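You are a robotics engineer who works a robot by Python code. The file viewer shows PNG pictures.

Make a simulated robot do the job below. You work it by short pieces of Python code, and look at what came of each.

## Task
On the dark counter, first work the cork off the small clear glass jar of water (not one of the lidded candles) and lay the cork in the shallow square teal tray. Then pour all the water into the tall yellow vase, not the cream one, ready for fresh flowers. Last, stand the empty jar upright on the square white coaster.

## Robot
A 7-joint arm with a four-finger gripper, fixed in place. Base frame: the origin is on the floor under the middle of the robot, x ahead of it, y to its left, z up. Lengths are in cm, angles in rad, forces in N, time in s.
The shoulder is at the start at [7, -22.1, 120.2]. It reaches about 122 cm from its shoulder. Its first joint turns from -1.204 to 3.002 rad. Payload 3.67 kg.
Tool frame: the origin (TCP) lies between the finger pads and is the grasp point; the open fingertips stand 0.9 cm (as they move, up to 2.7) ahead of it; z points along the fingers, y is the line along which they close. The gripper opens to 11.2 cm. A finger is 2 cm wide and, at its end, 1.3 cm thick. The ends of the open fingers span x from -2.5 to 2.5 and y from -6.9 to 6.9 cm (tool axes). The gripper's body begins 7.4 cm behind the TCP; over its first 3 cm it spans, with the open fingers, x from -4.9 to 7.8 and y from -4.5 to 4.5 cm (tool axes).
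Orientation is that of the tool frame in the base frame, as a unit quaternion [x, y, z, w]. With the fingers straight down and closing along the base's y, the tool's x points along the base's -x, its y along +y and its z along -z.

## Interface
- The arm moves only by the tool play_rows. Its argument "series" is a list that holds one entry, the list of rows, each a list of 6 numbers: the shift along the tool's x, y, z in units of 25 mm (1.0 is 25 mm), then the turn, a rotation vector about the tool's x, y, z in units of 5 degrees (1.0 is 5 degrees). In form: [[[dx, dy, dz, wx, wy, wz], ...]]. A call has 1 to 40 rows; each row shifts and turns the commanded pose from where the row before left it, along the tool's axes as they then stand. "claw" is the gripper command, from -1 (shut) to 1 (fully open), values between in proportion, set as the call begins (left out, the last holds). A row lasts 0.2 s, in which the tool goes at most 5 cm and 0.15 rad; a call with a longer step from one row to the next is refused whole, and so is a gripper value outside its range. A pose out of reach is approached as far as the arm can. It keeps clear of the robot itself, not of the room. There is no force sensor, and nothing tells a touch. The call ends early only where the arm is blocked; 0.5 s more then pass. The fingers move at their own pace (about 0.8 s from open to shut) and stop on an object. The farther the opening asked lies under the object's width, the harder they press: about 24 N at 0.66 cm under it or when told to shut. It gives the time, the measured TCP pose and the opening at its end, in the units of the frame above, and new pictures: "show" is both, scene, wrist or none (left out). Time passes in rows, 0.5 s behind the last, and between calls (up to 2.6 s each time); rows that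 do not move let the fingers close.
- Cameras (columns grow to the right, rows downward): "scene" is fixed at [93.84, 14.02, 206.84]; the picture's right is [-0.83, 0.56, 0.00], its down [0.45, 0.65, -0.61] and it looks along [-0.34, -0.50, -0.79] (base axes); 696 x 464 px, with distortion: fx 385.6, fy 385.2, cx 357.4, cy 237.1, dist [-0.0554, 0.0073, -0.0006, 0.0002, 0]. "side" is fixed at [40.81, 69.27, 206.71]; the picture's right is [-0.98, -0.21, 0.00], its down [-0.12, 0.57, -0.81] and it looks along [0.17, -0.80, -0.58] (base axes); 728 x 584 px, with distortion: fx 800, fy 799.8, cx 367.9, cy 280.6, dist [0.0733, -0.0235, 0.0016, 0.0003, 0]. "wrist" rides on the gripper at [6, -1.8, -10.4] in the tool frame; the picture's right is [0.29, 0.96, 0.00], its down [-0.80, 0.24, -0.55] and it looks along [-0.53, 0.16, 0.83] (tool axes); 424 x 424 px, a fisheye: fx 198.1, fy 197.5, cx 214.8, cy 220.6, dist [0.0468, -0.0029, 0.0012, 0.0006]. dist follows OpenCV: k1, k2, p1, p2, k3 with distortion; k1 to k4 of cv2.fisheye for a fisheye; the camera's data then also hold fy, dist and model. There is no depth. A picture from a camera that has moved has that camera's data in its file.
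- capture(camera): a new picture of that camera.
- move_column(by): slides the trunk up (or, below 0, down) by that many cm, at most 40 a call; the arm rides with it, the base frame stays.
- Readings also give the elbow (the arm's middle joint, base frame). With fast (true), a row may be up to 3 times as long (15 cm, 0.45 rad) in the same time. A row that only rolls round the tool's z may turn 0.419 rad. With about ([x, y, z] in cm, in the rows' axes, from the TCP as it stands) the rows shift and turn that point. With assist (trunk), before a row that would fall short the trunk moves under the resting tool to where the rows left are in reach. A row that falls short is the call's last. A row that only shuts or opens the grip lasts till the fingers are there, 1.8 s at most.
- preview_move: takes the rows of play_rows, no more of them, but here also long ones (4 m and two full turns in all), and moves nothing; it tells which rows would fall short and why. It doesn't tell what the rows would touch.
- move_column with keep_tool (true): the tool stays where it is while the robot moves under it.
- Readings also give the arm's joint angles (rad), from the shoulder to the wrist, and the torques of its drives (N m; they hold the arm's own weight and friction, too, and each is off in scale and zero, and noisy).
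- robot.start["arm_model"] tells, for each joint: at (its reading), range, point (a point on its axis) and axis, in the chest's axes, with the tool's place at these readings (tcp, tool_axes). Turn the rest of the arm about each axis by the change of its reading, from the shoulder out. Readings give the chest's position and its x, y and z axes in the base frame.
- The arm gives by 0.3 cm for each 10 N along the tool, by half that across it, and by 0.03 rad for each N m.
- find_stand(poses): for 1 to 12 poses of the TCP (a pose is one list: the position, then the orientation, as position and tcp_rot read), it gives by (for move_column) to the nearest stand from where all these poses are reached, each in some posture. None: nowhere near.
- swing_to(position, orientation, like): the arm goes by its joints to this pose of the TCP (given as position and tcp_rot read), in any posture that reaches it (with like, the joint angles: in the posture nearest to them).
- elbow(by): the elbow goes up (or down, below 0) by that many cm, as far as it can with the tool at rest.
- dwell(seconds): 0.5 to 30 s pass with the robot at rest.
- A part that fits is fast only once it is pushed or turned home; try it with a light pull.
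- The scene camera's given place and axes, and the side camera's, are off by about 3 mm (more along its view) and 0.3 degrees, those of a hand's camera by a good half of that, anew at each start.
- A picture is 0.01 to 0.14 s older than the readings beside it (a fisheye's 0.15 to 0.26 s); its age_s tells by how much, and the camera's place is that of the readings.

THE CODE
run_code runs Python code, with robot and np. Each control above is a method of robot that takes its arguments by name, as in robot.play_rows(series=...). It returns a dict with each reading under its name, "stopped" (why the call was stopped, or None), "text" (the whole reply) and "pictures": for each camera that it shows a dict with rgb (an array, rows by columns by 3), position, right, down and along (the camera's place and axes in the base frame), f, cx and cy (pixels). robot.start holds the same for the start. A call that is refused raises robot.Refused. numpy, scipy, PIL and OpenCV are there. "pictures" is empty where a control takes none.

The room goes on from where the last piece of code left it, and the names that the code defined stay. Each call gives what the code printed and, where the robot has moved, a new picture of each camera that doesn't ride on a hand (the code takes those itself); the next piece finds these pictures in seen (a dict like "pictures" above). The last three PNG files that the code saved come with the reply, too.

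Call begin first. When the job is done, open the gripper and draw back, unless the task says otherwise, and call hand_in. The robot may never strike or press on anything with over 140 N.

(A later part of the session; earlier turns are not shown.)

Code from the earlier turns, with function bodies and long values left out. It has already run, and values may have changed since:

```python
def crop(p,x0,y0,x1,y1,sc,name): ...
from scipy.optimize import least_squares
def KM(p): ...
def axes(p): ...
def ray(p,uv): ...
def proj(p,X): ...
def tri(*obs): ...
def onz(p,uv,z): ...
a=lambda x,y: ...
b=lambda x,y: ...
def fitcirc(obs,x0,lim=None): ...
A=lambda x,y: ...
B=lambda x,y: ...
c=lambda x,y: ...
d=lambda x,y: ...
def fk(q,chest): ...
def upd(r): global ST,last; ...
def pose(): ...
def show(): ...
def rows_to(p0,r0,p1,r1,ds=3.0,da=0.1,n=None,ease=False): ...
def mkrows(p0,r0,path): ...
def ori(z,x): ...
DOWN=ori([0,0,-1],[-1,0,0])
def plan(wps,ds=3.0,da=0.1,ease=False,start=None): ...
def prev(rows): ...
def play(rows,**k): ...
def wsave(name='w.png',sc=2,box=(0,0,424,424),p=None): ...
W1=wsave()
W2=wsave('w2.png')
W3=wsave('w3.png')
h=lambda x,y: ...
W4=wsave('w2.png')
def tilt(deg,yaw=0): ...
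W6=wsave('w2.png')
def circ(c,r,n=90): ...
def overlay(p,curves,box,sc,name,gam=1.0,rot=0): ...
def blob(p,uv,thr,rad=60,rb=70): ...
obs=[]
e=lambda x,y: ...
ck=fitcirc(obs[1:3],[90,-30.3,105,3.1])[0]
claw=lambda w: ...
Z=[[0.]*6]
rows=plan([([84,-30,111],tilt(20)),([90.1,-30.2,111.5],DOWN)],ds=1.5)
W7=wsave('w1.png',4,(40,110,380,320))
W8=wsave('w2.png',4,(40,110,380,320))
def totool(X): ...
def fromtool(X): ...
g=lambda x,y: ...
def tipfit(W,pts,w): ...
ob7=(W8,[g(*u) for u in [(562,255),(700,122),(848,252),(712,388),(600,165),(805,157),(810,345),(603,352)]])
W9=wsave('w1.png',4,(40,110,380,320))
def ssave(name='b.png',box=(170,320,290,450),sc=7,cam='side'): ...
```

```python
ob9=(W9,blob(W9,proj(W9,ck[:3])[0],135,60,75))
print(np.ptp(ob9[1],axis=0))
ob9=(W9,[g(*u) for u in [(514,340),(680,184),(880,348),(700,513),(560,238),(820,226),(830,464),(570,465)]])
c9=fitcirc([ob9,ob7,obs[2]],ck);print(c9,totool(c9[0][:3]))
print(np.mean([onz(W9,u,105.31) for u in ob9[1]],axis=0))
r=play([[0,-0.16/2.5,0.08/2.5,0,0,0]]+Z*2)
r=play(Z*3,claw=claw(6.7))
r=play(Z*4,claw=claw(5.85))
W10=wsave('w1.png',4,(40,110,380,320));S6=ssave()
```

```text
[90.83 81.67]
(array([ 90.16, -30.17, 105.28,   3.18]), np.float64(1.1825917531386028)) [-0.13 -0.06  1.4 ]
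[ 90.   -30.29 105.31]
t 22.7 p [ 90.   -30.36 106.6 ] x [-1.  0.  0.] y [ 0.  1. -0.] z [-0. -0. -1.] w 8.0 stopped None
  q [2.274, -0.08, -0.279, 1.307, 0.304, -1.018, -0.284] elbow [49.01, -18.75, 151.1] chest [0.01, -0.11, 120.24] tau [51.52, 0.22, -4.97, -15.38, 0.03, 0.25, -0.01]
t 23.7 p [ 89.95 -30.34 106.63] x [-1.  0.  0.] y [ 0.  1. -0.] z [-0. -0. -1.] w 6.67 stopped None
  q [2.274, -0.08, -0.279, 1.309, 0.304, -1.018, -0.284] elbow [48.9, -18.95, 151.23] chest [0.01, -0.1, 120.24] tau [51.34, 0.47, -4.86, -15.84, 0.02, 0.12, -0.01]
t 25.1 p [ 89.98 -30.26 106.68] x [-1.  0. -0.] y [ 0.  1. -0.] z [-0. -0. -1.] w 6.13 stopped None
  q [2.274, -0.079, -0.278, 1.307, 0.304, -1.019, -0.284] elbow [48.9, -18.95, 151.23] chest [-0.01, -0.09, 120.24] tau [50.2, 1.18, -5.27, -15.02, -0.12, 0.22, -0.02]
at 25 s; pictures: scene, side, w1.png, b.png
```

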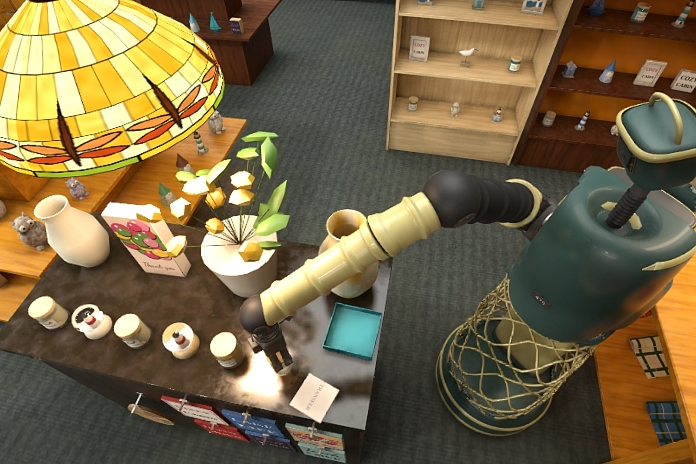

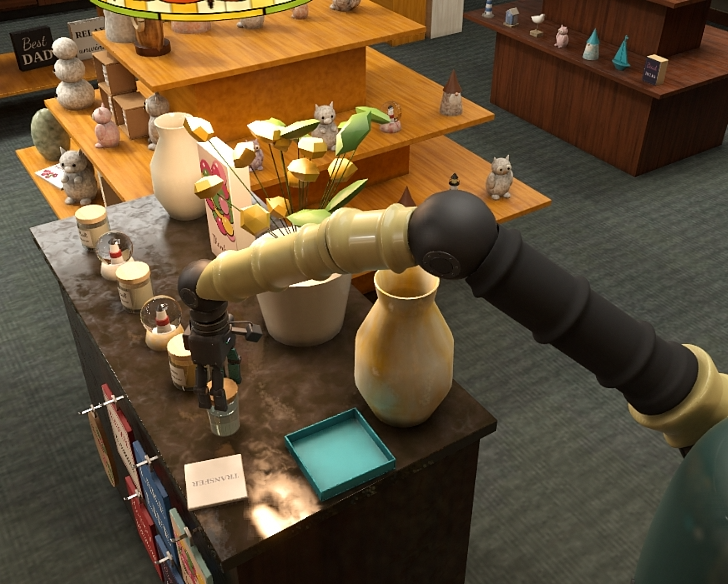

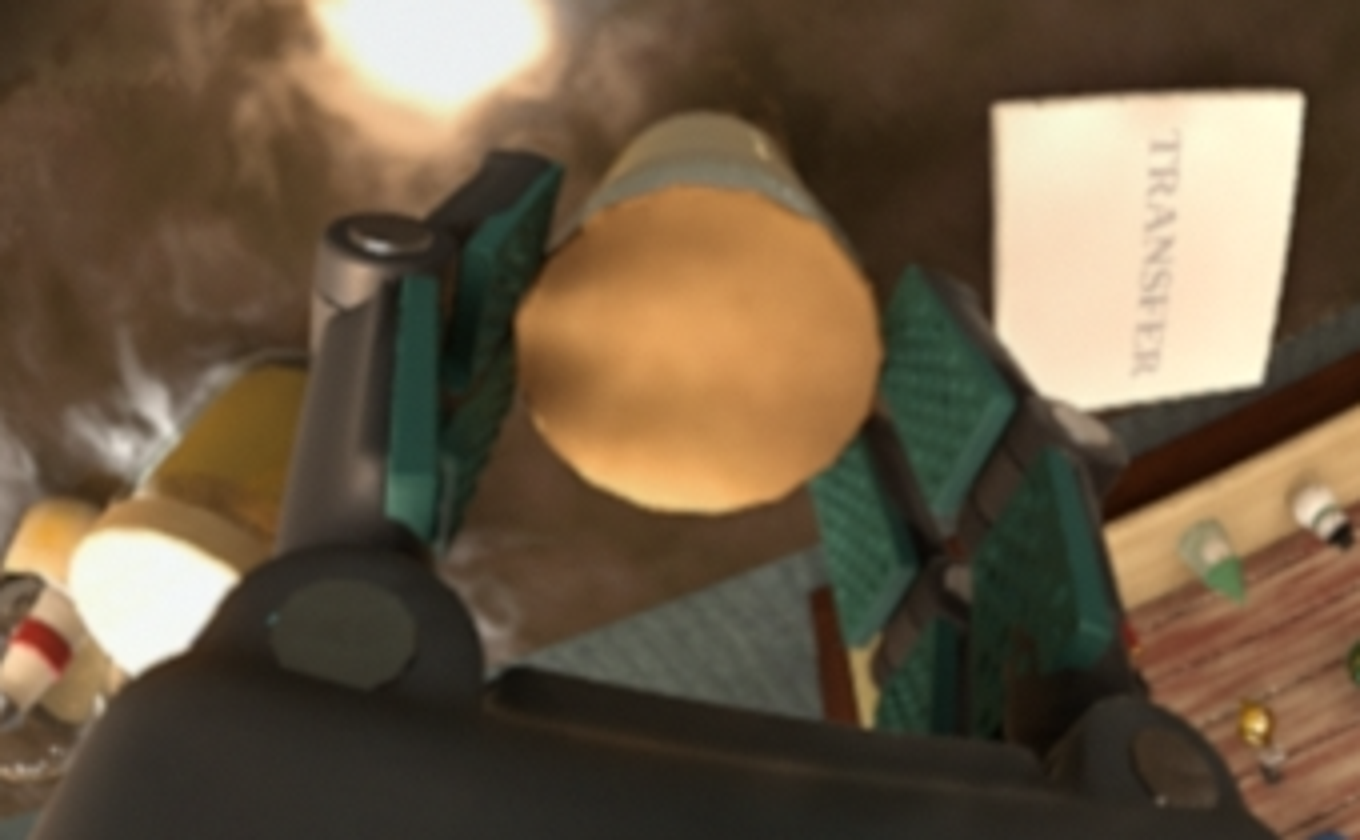

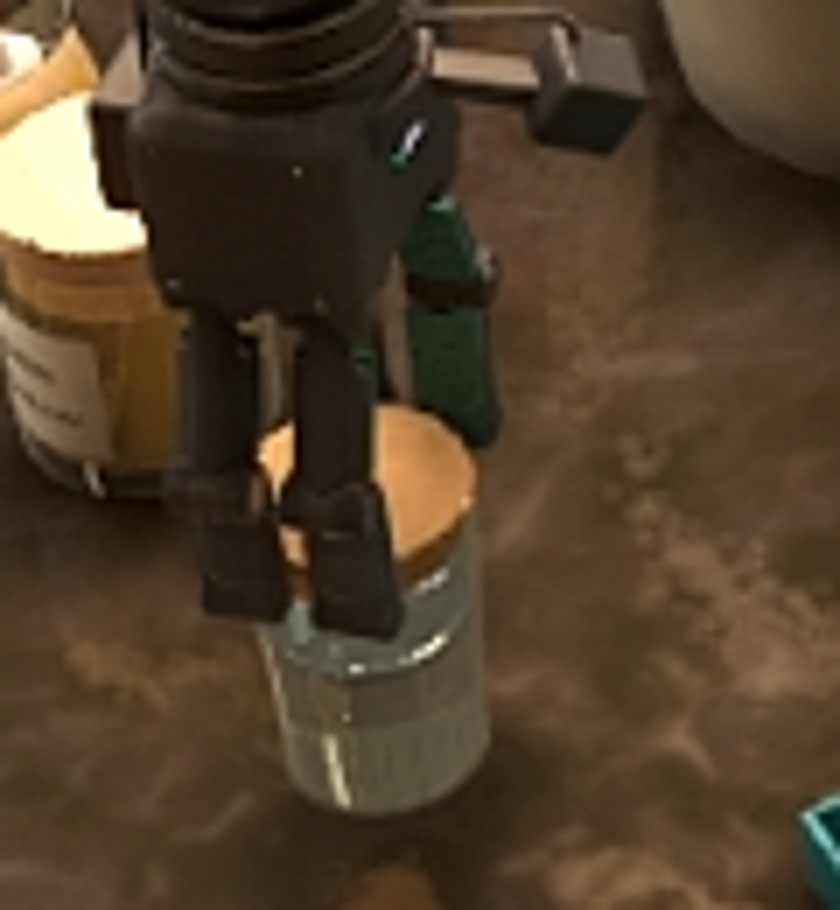

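```python
dz=-0.06/2.5
rows=[[0,0,dz,0,0,0.8]]*2+[[0,0,dz,0,0,-0.8]]*4+[[0,0,dz,0,0,0.8]]*2
r=play(rows+Z*2)
W11=wsave('w1.png',4,(40,110,380,320));S7=ssave()
```

```text
t 27.2 p [ 89.94 -30.22 107.04] x [-1.  0. -0.] y [ 0.    1.   -0.01] z [ 0.   -0.01 -1.  ] w 6.13 stopped None
  q [2.281, -0.086, -0.283, 1.311, 0.307, -1.018, -0.288] elbow [48.65, -18.86, 151.33] chest [0.01, -0.11, 120.26] tau [50.94, 0.49, -4.92, -16.27, -0.02, 0.1, -0.08]
at 27 s; pictures: scene, side, w1.png, b.png
```

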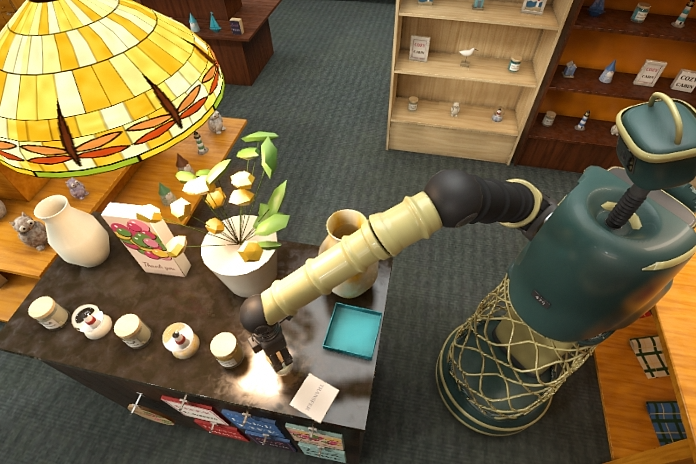

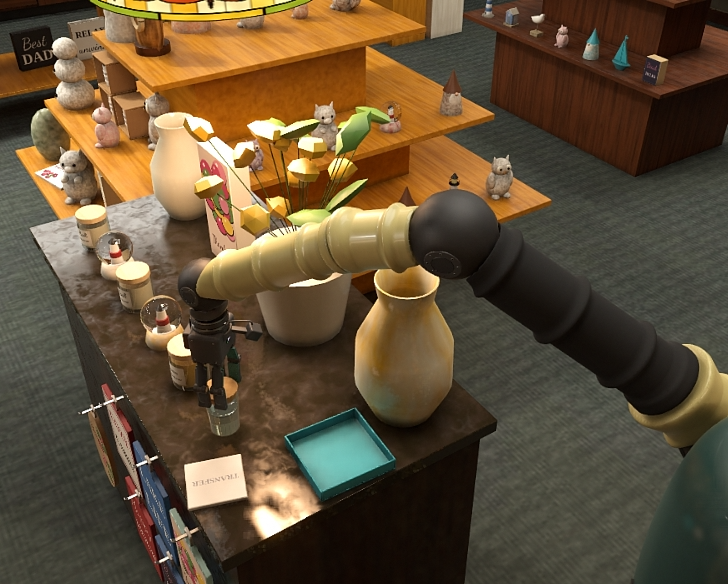

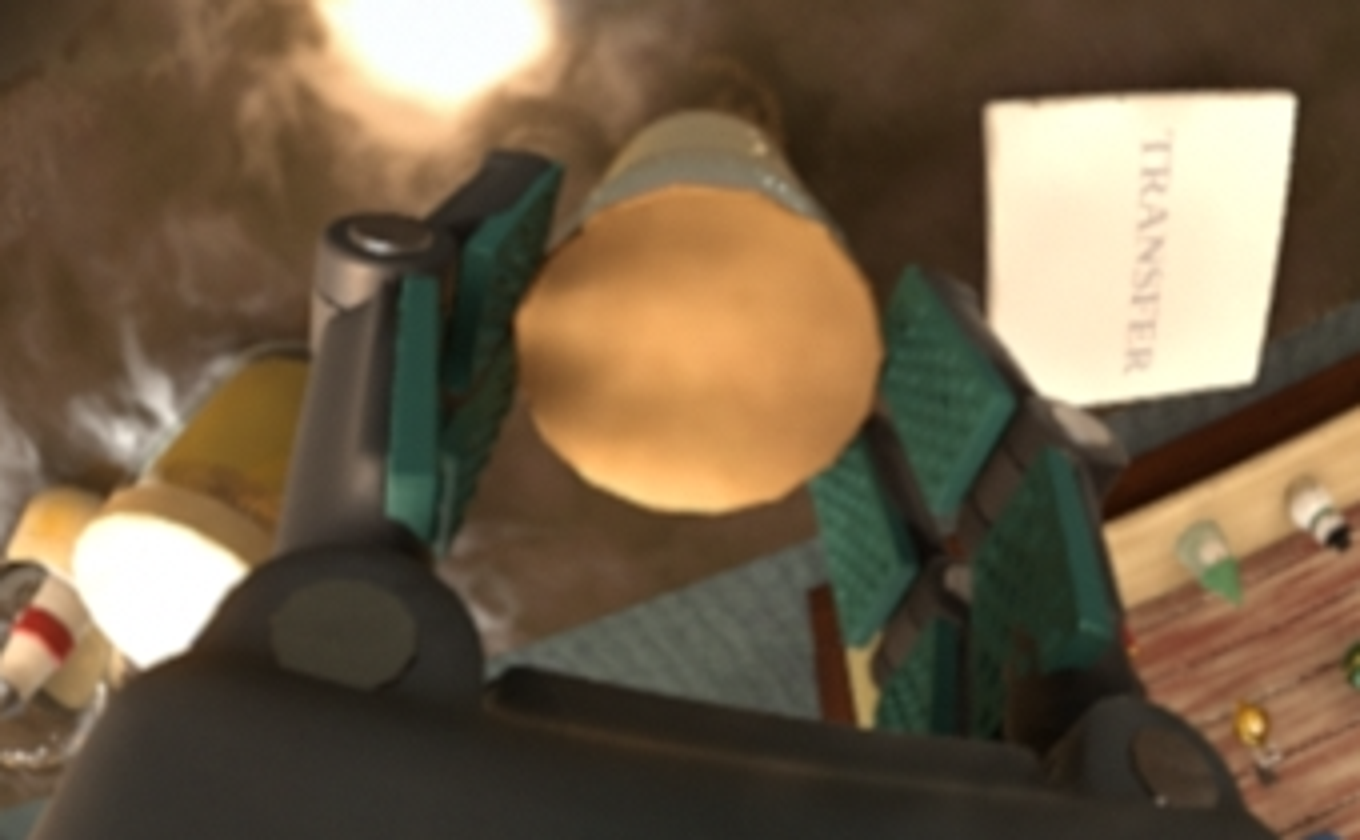

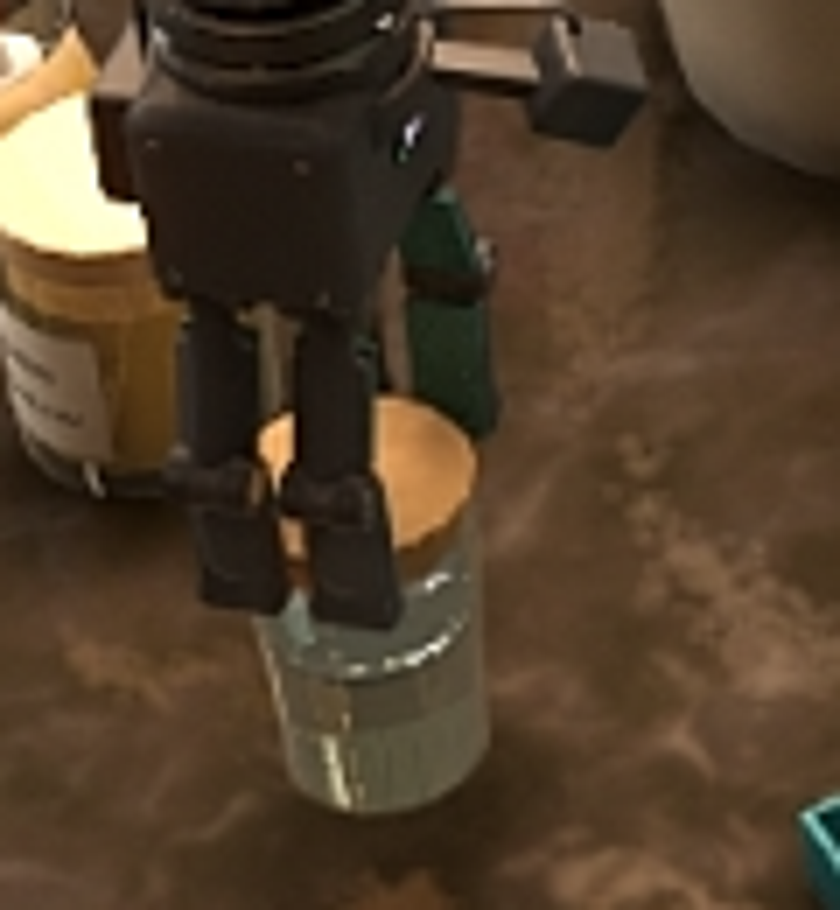

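```python
dz=-0.12/2.5
rows=[[0,0,dz,0,0,0.8]]*2+[[0,0,dz,0,0,-0.8]]*4+[[0,0,dz,0,0,0.8]]*2
r=play(rows+Z*2)
W12=wsave('w1.png',4,(40,110,380,320));S8=ssave()
```

```text
t 29.3 p [ 89.92 -30.29 108.01] x [-1.  0. -0.] y [ 0.    1.   -0.01] z [ 0.   -0.01 -1.  ] w 6.13 stopped None
  q [2.29, -0.086, -0.286, 1.307, 0.309, -1.033, -0.288] elbow [48.04, -18.61, 151.74] chest [0.01, -0.08, 120.28] tau [50.34, 0.69, -4.64, -16.01, -0.03, 0.1, 0.06]
at 29 s; pictures: scene, side, w1.png, b.png
```

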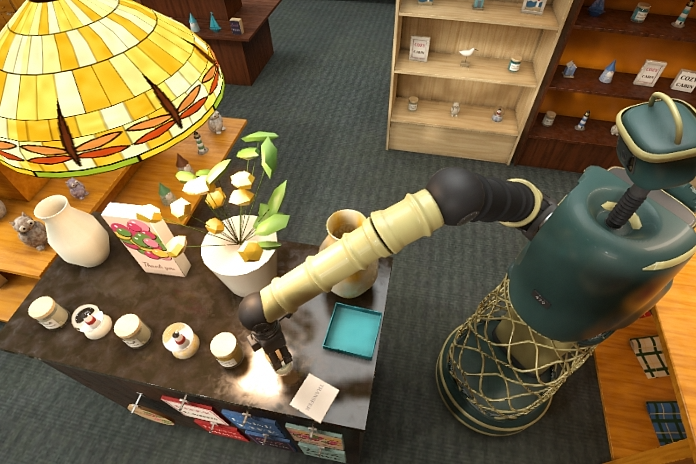

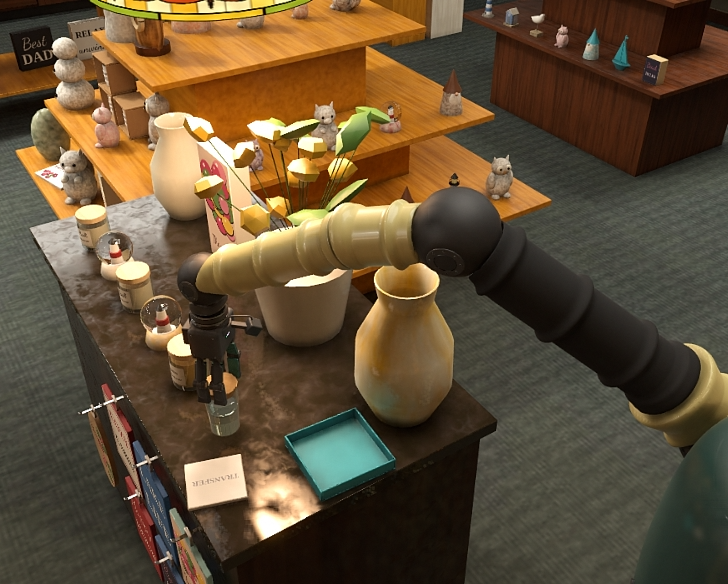

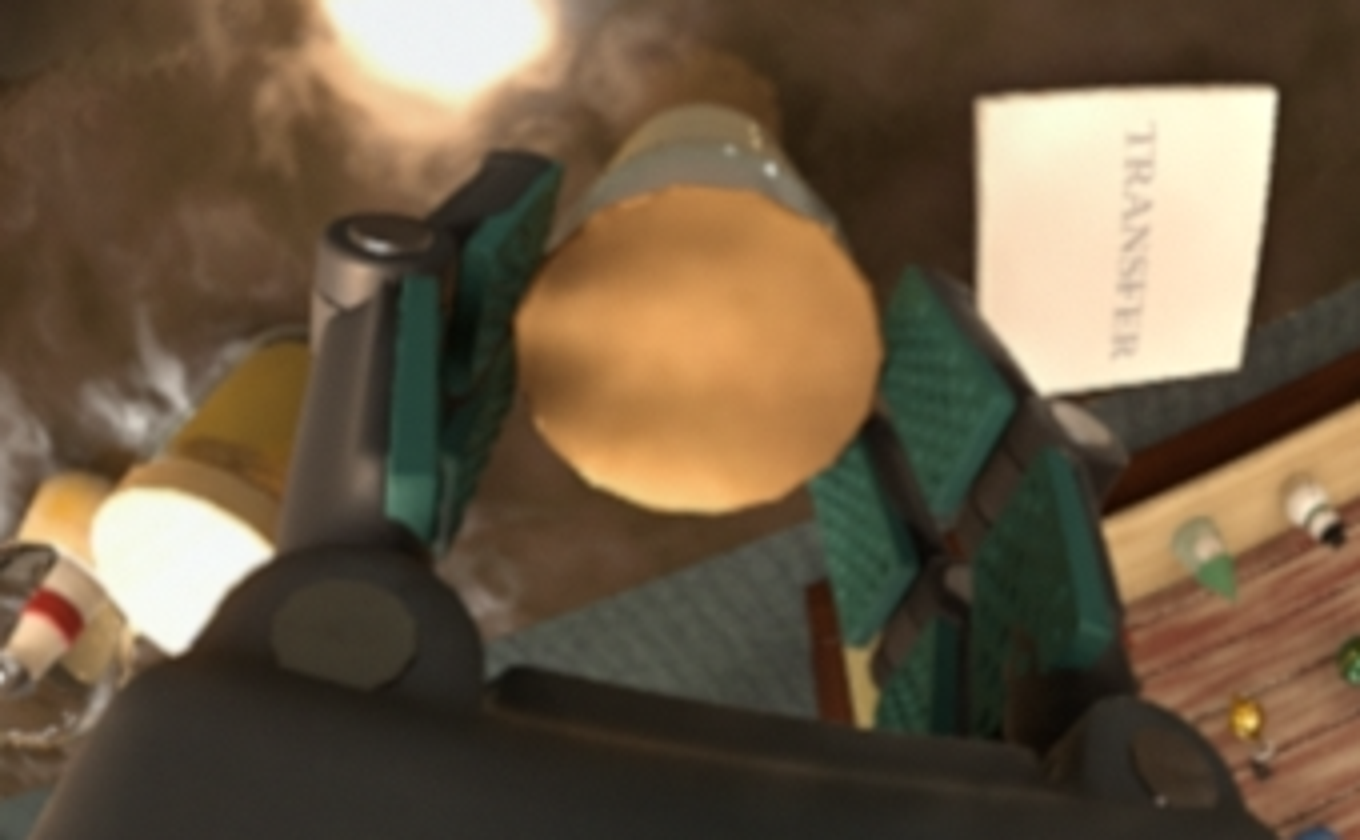

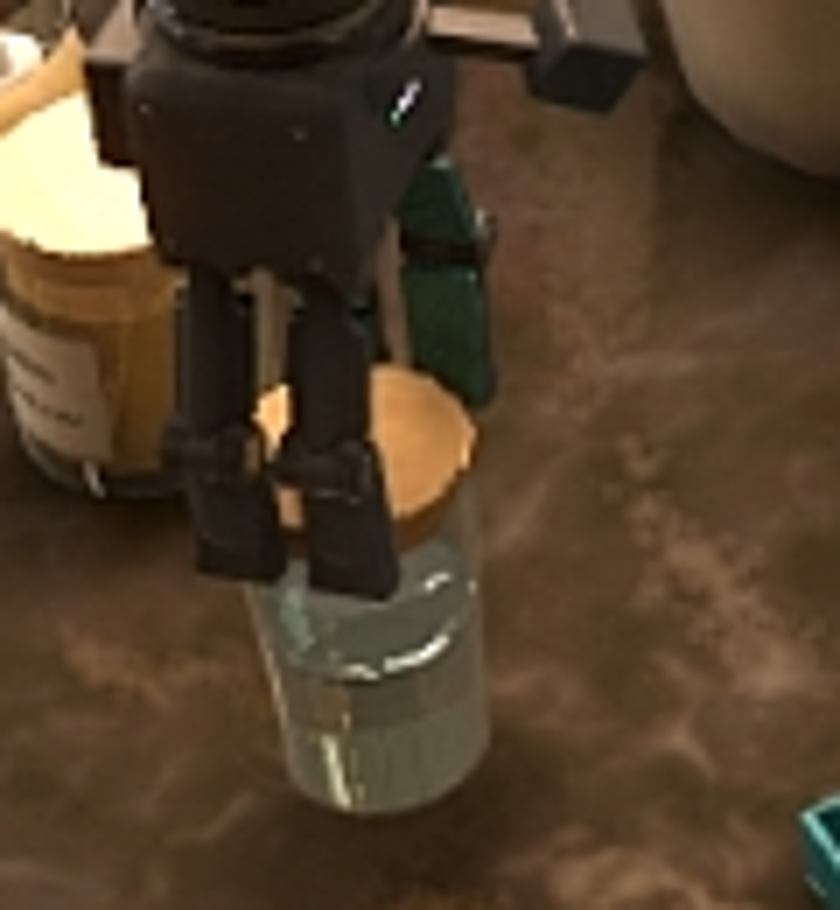

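```python
r=play(plan([([89.95,-30.3,112],DOWN)],ds=1,ease=True))
S9=ssave('s1.png')
r=play(plan([([73,-26,110],DOWN)],ds=2,ease=True)+Z*2)
W13=wsave('w1.png');S10=ssave('b.png',(170,320,420,520),4)
```

```text
t 30.8 p [ 90.01 -30.27 112.14] x [-1.    0.    0.01] y [0. 1. 0.] z [-0.01  0.   -1.  ] w 6.13 stopped None
  q [2.325, -0.082, -0.288, 1.279, 0.295, -1.1, -0.279] elbow [47.23, -18.73, 153.18] chest [0.03, -0.06, 120.28] tau [50.06, 0.72, -5.0, -16.53, 0.05, 0.1, -0.08]
t 34.1 p [ 72.95 -26.11 109.89] x [-1.  0. -0.] y [-0.  1.  0.] z [ 0.  0. -1.] w 6.13 stopped None
  q [2.587, -0.168, -0.223, 1.824, 0.354, -0.824, -0.351] elbow [37.09, -14.48, 162.22] chest [0.01, -0.07, 120.31] tau [38.24, 3.48, -4.98, -14.13, 0.01, 0.09, 0.0]
at 34 s; pictures: scene, side, s1.png, w1.png, b.png
```

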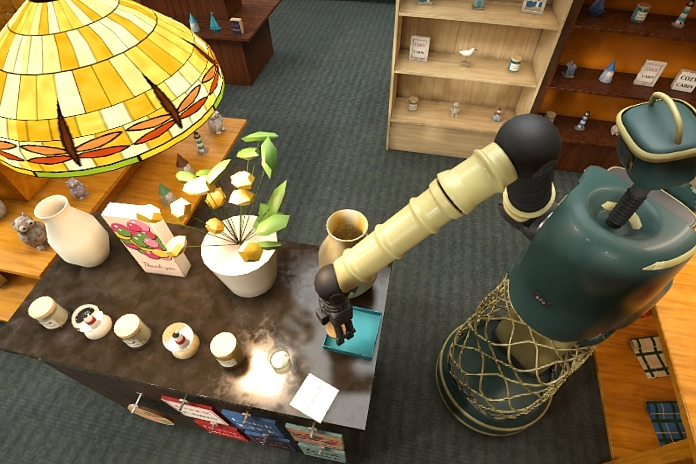

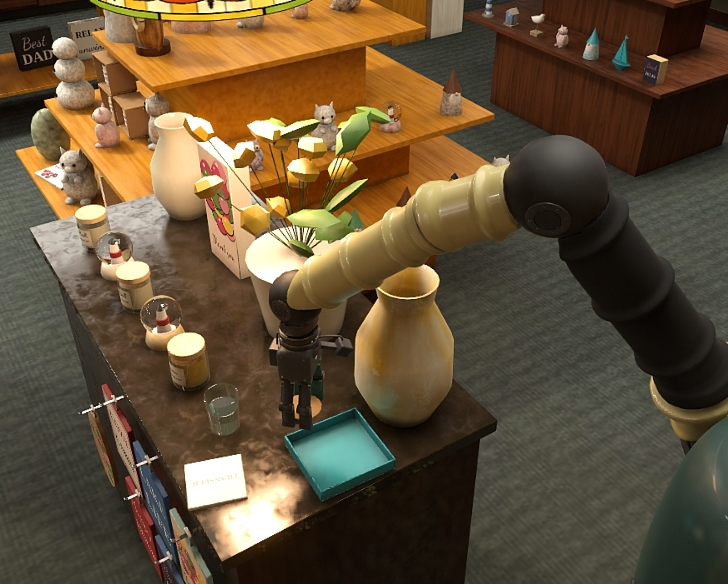

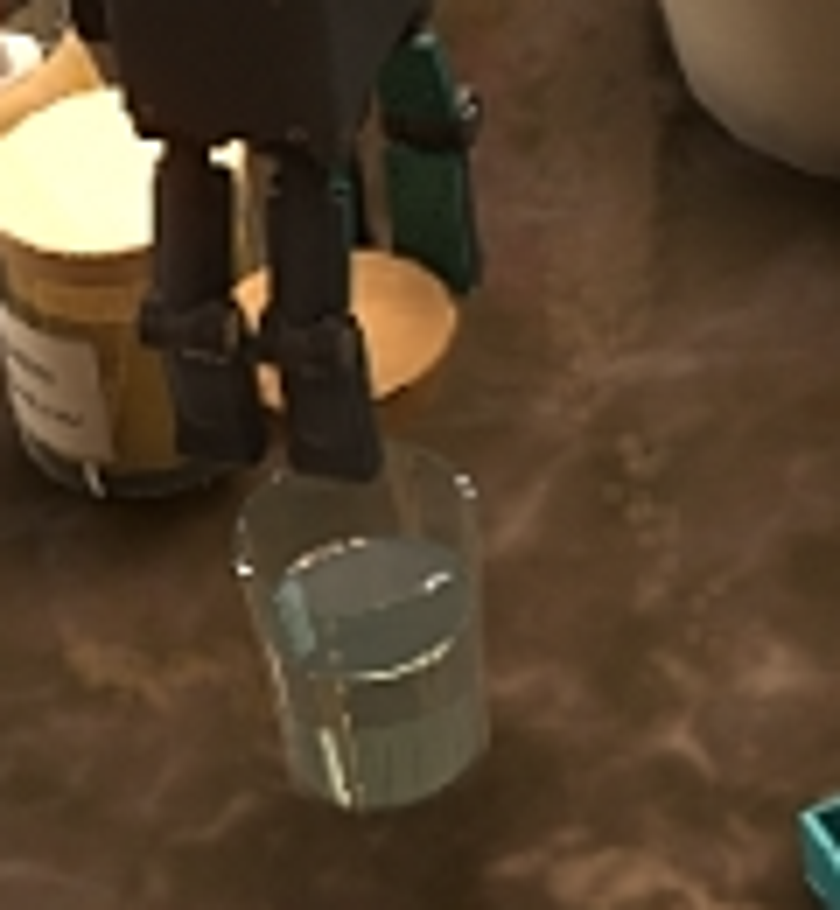

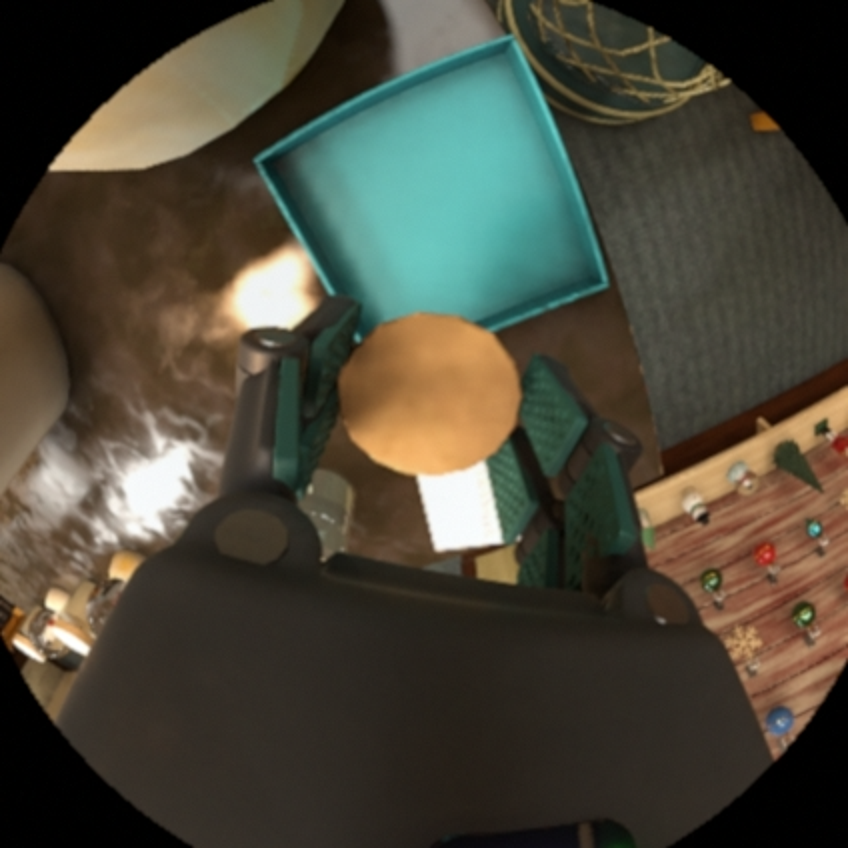

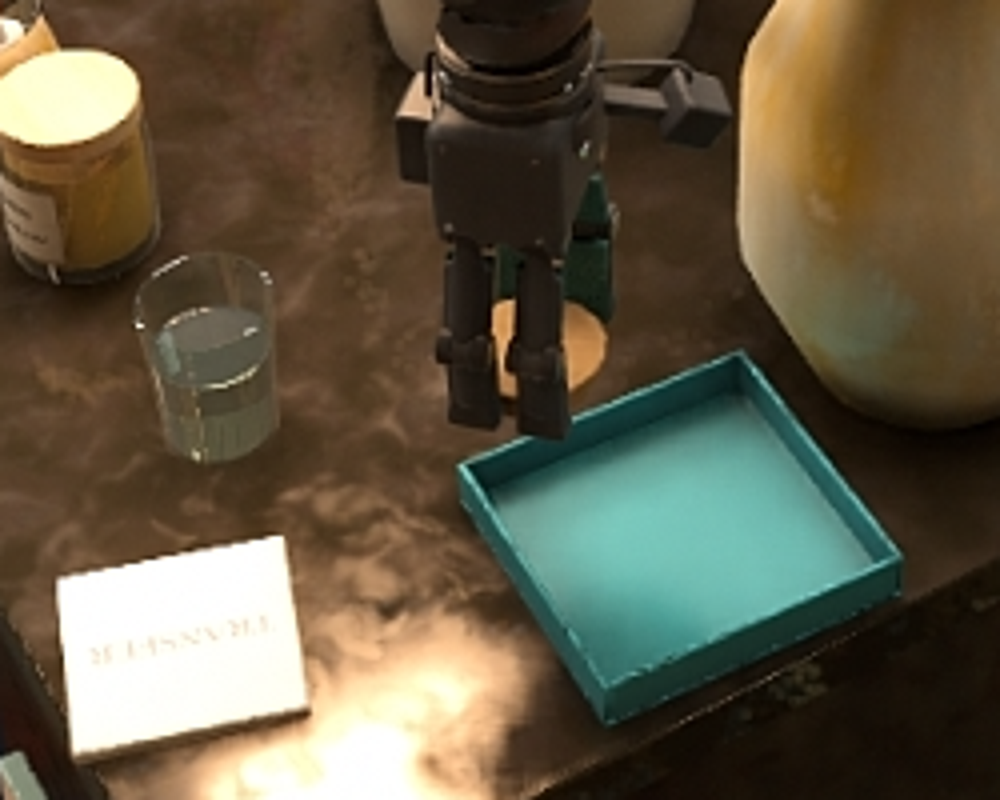

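```python
k=lambda x,y:(170+x/4-.5,320+y/4-.5)
for u,v,w3 in [((256,160),(740,350),None),((514,37),(903,556),None),((607,286),(607,688),None)]:
    print(tri((W13,h(*u)),(S10,k(*v))))
print('W3/W13 fixed things: coaster', tri((W3,h(439,423)),(W6,h(585,320)),(W8,g(944,76)),(W2,h(434,267))), tri((W6,h(780,333)),(W8,g(1219,64)),(W2,h(557,252))))
print('counter corner',tri((W13,h(662,473)),(W2,h(670,303)),(W1,h(545,328))))
# cork bottom edge
o,dd=ray(W6,e(520,425))
for rr in (2.6,2.7,2.8):
    t=np.linspace(5,20,3000);X=o+t[:,None]*dd;i=np.argmax(np.hypot(X[:,0]-90.12,X[:,1]+30.2)<rr);print(rr,X[i])
# tray inner floor corner under the rim corner
for p,top,bot in [(S10,k(740,356),k(738,392)),(S10,k(903,556),k(900,594)),(S10,k(607,688),k(610,724)),(W4,h(694,176),h(671,177))]:
    X=onz(p,top,98.1);zs=np.linspace(94,98,200);P=proj(p,np.c_[0*zs+X[0],0*zs+X[1],zs]);print(X,zs[np.linalg.norm(P-bot,axis=1).argmin()])
YAW=tilt(0,-42)
r=play(plan([([68.2,-26.4,103],YAW)],ds=1.5,ease=True)+Z*2)
W14=wsave('w1.png');S11=ssave('b.png',(220,320,420,520),5)
```

```text
(array([ 66.39, -37.75,  98.35]), array([0.21, 0.21]))
(array([ 56.56, -26.81,  98.23]), array([0.28, 0.28]))
(array([ 67.55, -17.16,  98.34]), array([0.27, 0.27]))
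W3/W13 fixed things: coaster (array([ 84.72, -23.91,  96.54]), array([0.19, 0.03, 0.01, 0.17])) (array([ 80.34, -15.28,  96.96]), array([0.1 , 0.18, 0.09]))
counter corner (array([80.19, -2.55, 95.39]), array([0.11, 0.15, 0.11]))
2.6 [ 87.85 -31.47 103.51]
2.7 [ 87.74 -31.47 103.57]
2.8 [ 87.63 -31.47 103.62]
[ 66.18 -37.74  98.1 ] 95.70854271356784
[ 56.37 -27.16  98.1 ] 95.62814070351759
[ 67.34 -17.37  98.1 ] 95.78894472361809
[ 67.98 -17.2   98.1 ] 96.09045226130654
t 37.1 p [ 68.15 -26.47 102.94] x [-0.74  0.67  0.  ] y [0.67 0.74 0.  ] z [ 0.  0. -1.] w 6.13 stopped None
  q [2.543, -0.22, -0.255, 1.97, 0.529, -0.684, 0.213] elbow [38.42, -11.74, 160.35] chest [0.02, -0.07, 120.31] tau [37.58, 4.94, -5.9, -12.01, 0.01, 0.24, -0.03]
at 37 s; pictures: scene, side, w1.png, b.png
```

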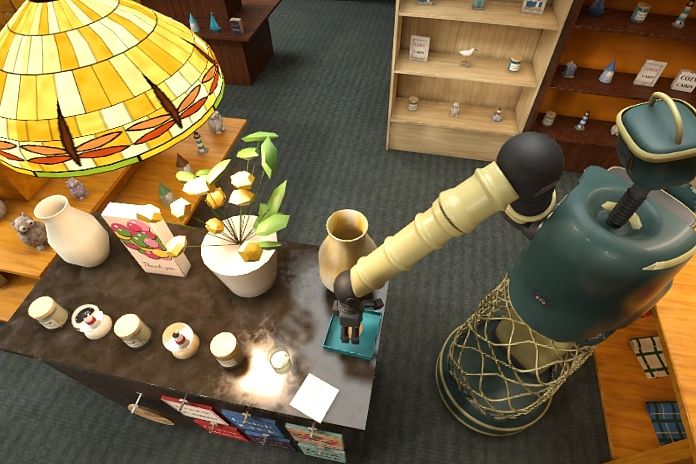

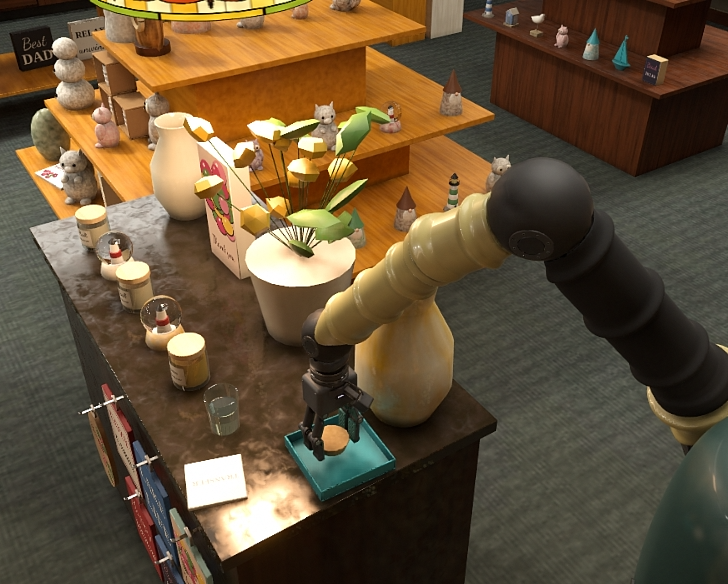

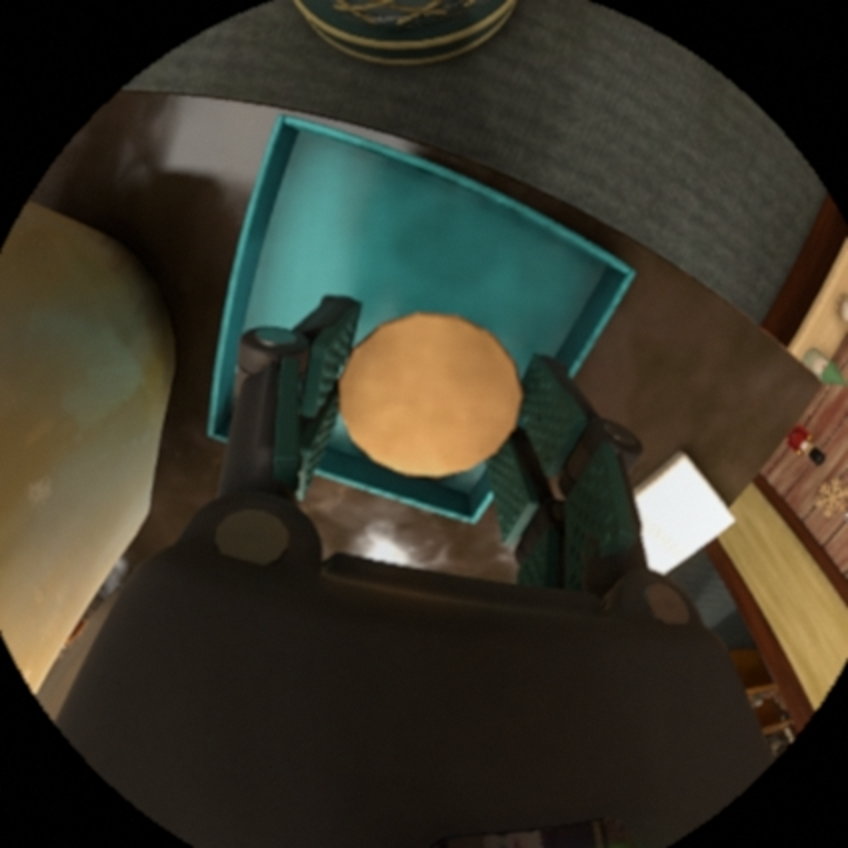

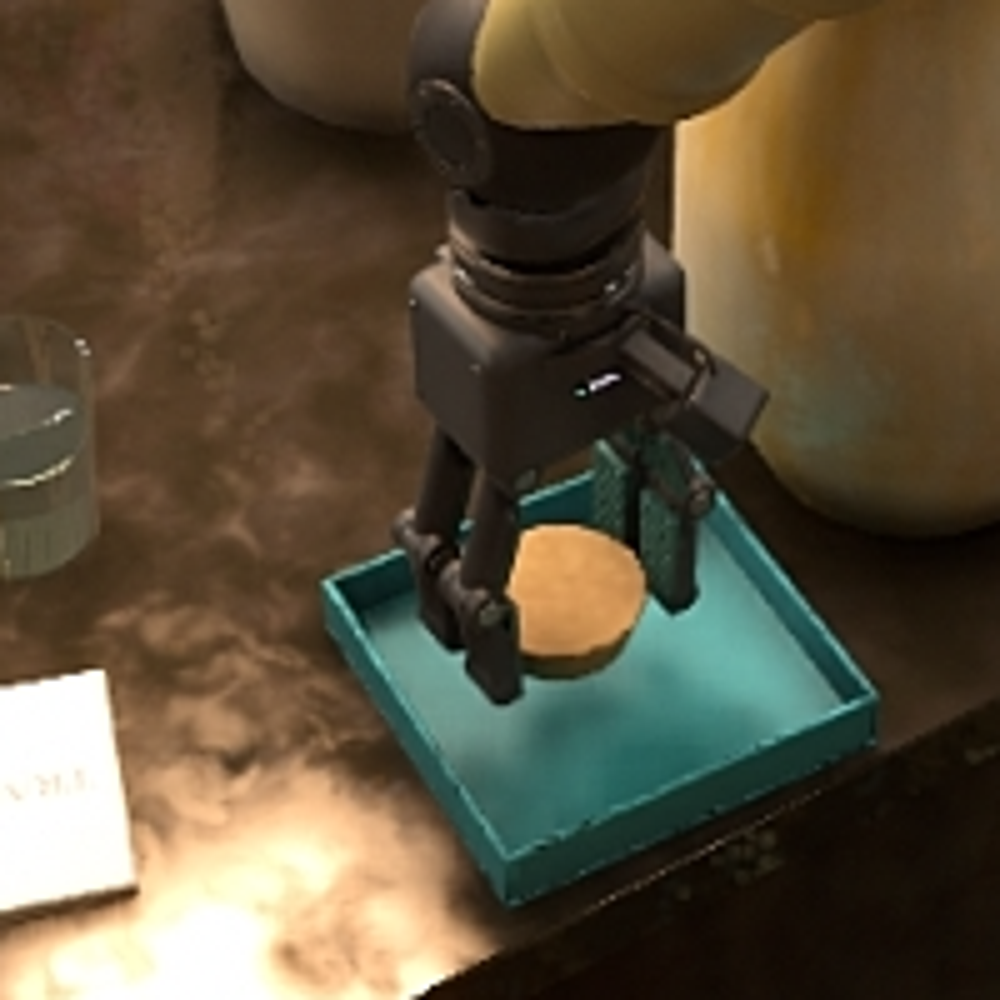

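```python
print(tri((W14,h(610,268)),(W4,h(671,177)),(W13,h(590,279))), tri((W14,h(298,128)),(W13,h(506,52))))
print(tri((W14,h(636,272)),(W4,h(700,179)),(W13,h(608,287))), tri((W14,h(281,114)),(W13,h(514,35))),tri((W14,h(207,434)),(W13,h(254,160))))
r=play(plan([([68.0,-26.6,99.75],YAW)],ds=0.8,ease=True)+Z*2)
W15=wsave('w1.png');S12=ssave('b.png',(280,390,400,510),8)
```

```text
(array([ 68.  , -17.29,  96.18]), array([0.05, 0.07, 0.08])) (array([ 57.38, -26.74,  97.21]), array([0.01, 0.01]))
(array([ 67.92, -16.94,  98.17]), array([0.05, 0.06, 0.07])) (array([ 57.06, -26.73,  98.88]), array([0.04, 0.04])) (array([ 66.56, -37.71,  98.52]), array([0.05, 0.05]))
t 39.1 p [ 68.13 -26.39  99.76] x [-0.74  0.67 -0.  ] y [ 0.67  0.74 -0.  ] z [-0.   -0.01 -1.  ] w 6.13 stopped None
  q [2.494, -0.208, -0.244, 1.972, 0.536, -0.63, 0.208] elbow [40.73, -12.46, 158.91] chest [-0.03, 0.03, 120.25] tau [38.65, 4.81, -6.39, -11.15, -0.03, 0.11, -0.09]
at 39 s; pictures: scene, side, w1.png, b.png
```

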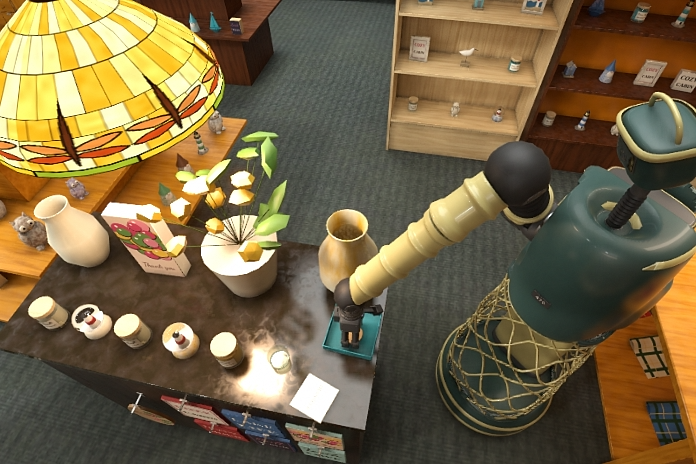

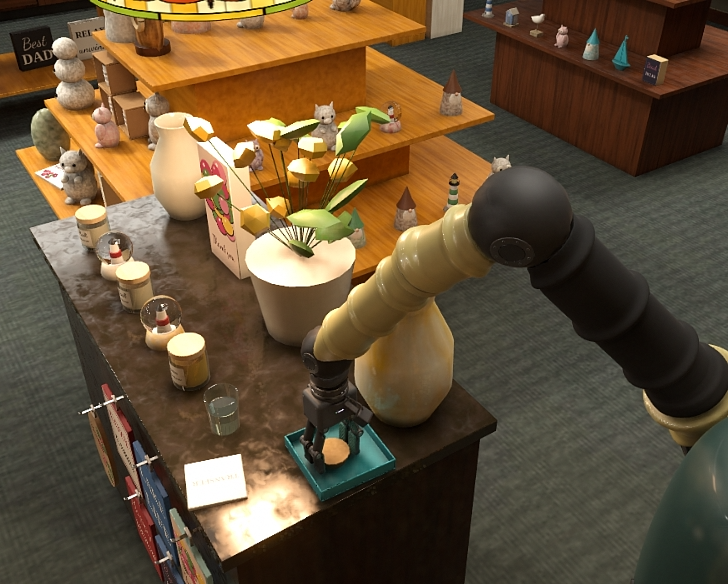

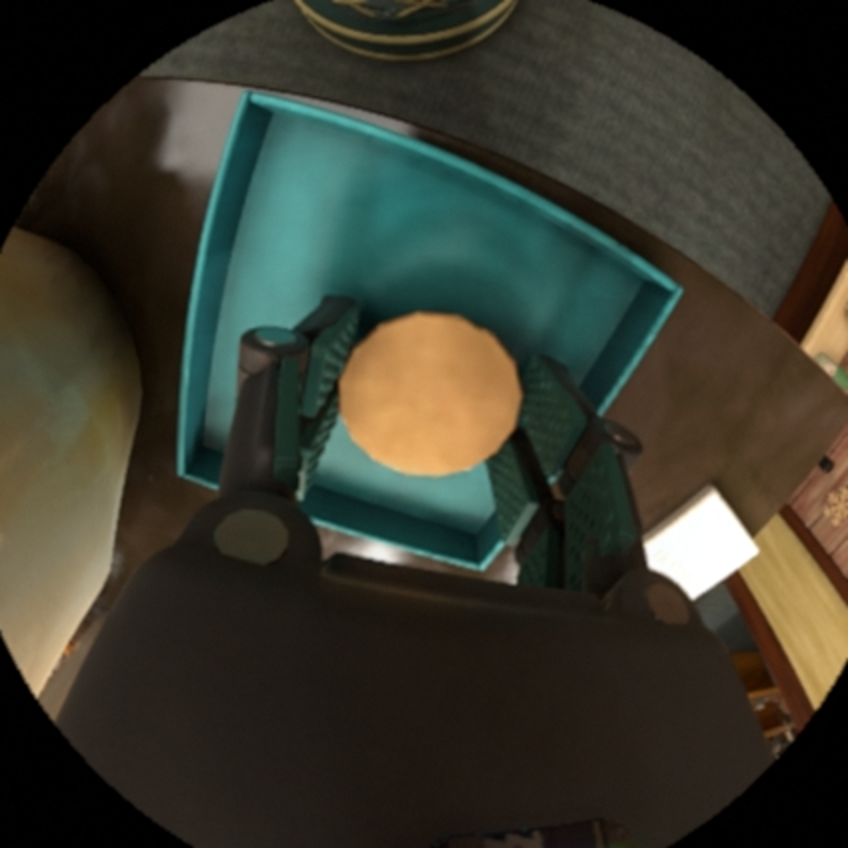

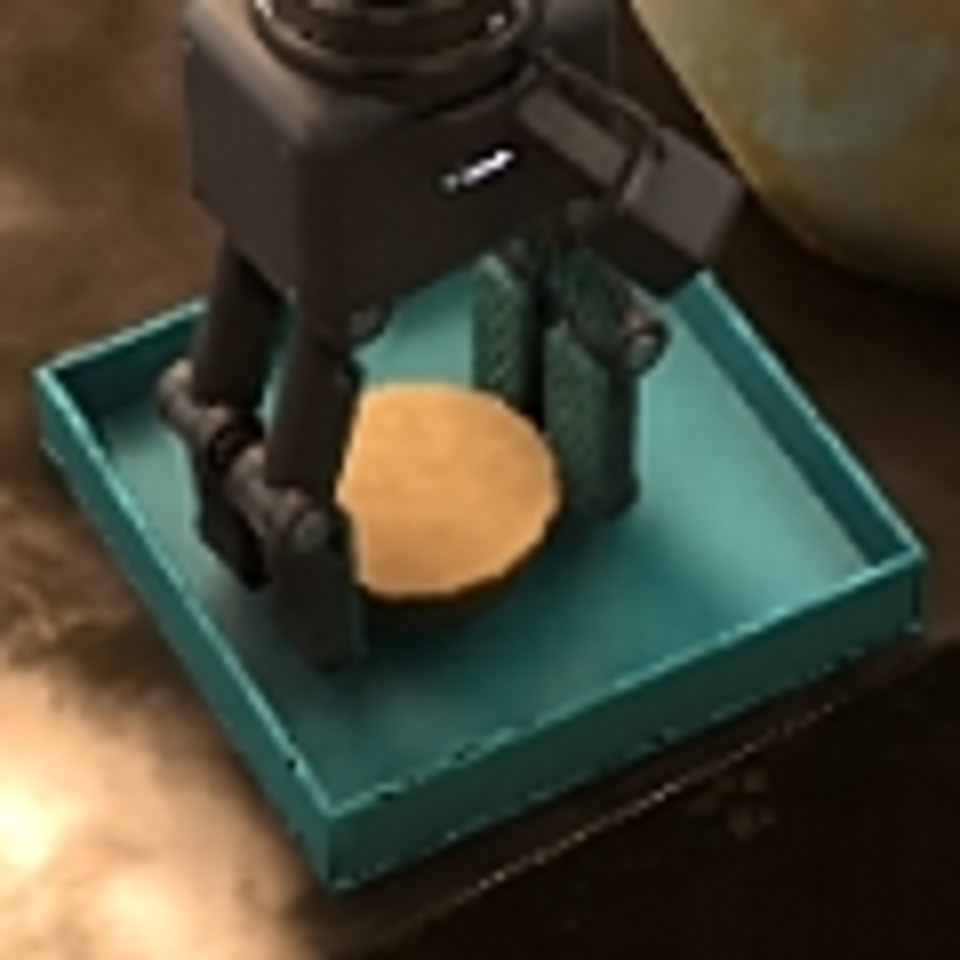

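```python
r=play([[0,-0.1/2.5,0.22/2.5,0,0,0]]*2+Z*2)
r=play(Z*4,claw=claw(7.1))
W16=wsave('w2.png')
p,_=pose()
r=play(plan([(p+[0,0,4],None),([72,-23,112],None)],ds=1.5,ease=True)+Z)
W17=wsave('w1.png');S13=ssave('b.png',(280,390,400,510),8)
```

```text
t 40.0 p [ 68.17 -26.45  99.63] x [-0.74  0.67 -0.01] y [ 0.67  0.74 -0.  ] z [ 0.   -0.01 -1.  ] w 6.13 stopped None
  q [2.491, -0.204, -0.244, 1.974, 0.536, -0.623, 0.204] elbow [40.5, -12.37, 158.71] chest [-0.07, -0.01, 120.26] tau [36.36, 3.94, -4.85, -9.22, 0.1, 0.05, -0.07]
t 41.2 p [ 67.99 -26.54  99.29] x [-0.74  0.67 -0.01] y [ 0.67  0.74 -0.  ] z [ 0.   -0.01 -1.  ] w 7.09 stopped None
  q [2.489, -0.204, -0.243, 1.977, 0.538, -0.618, 0.204] elbow [40.78, -12.54, 158.5] chest [-0.05, -0.01, 120.25] tau [39.48, 4.14, -5.92, -10.98, 0.07, 0.21, -0.06]
t 44.6 p [ 71.93 -23.18 112.05] x [-0.74  0.67 -0.01] y [ 0.67  0.74 -0.  ] z [ 0.   -0.01 -1.  ] w 7.09 stopped None
  q [2.634, -0.213, -0.199, 1.84, 0.365, -0.859, 0.412] elbow [35.1, -11.97, 163.05] chest [-0.04, -0.01, 120.22] tau [36.79, 6.19, -5.15, -13.99, 0.14, 0.24, -0.08]
at 45 s; pictures: scene, side, w2.png, w1.png, b.png
```

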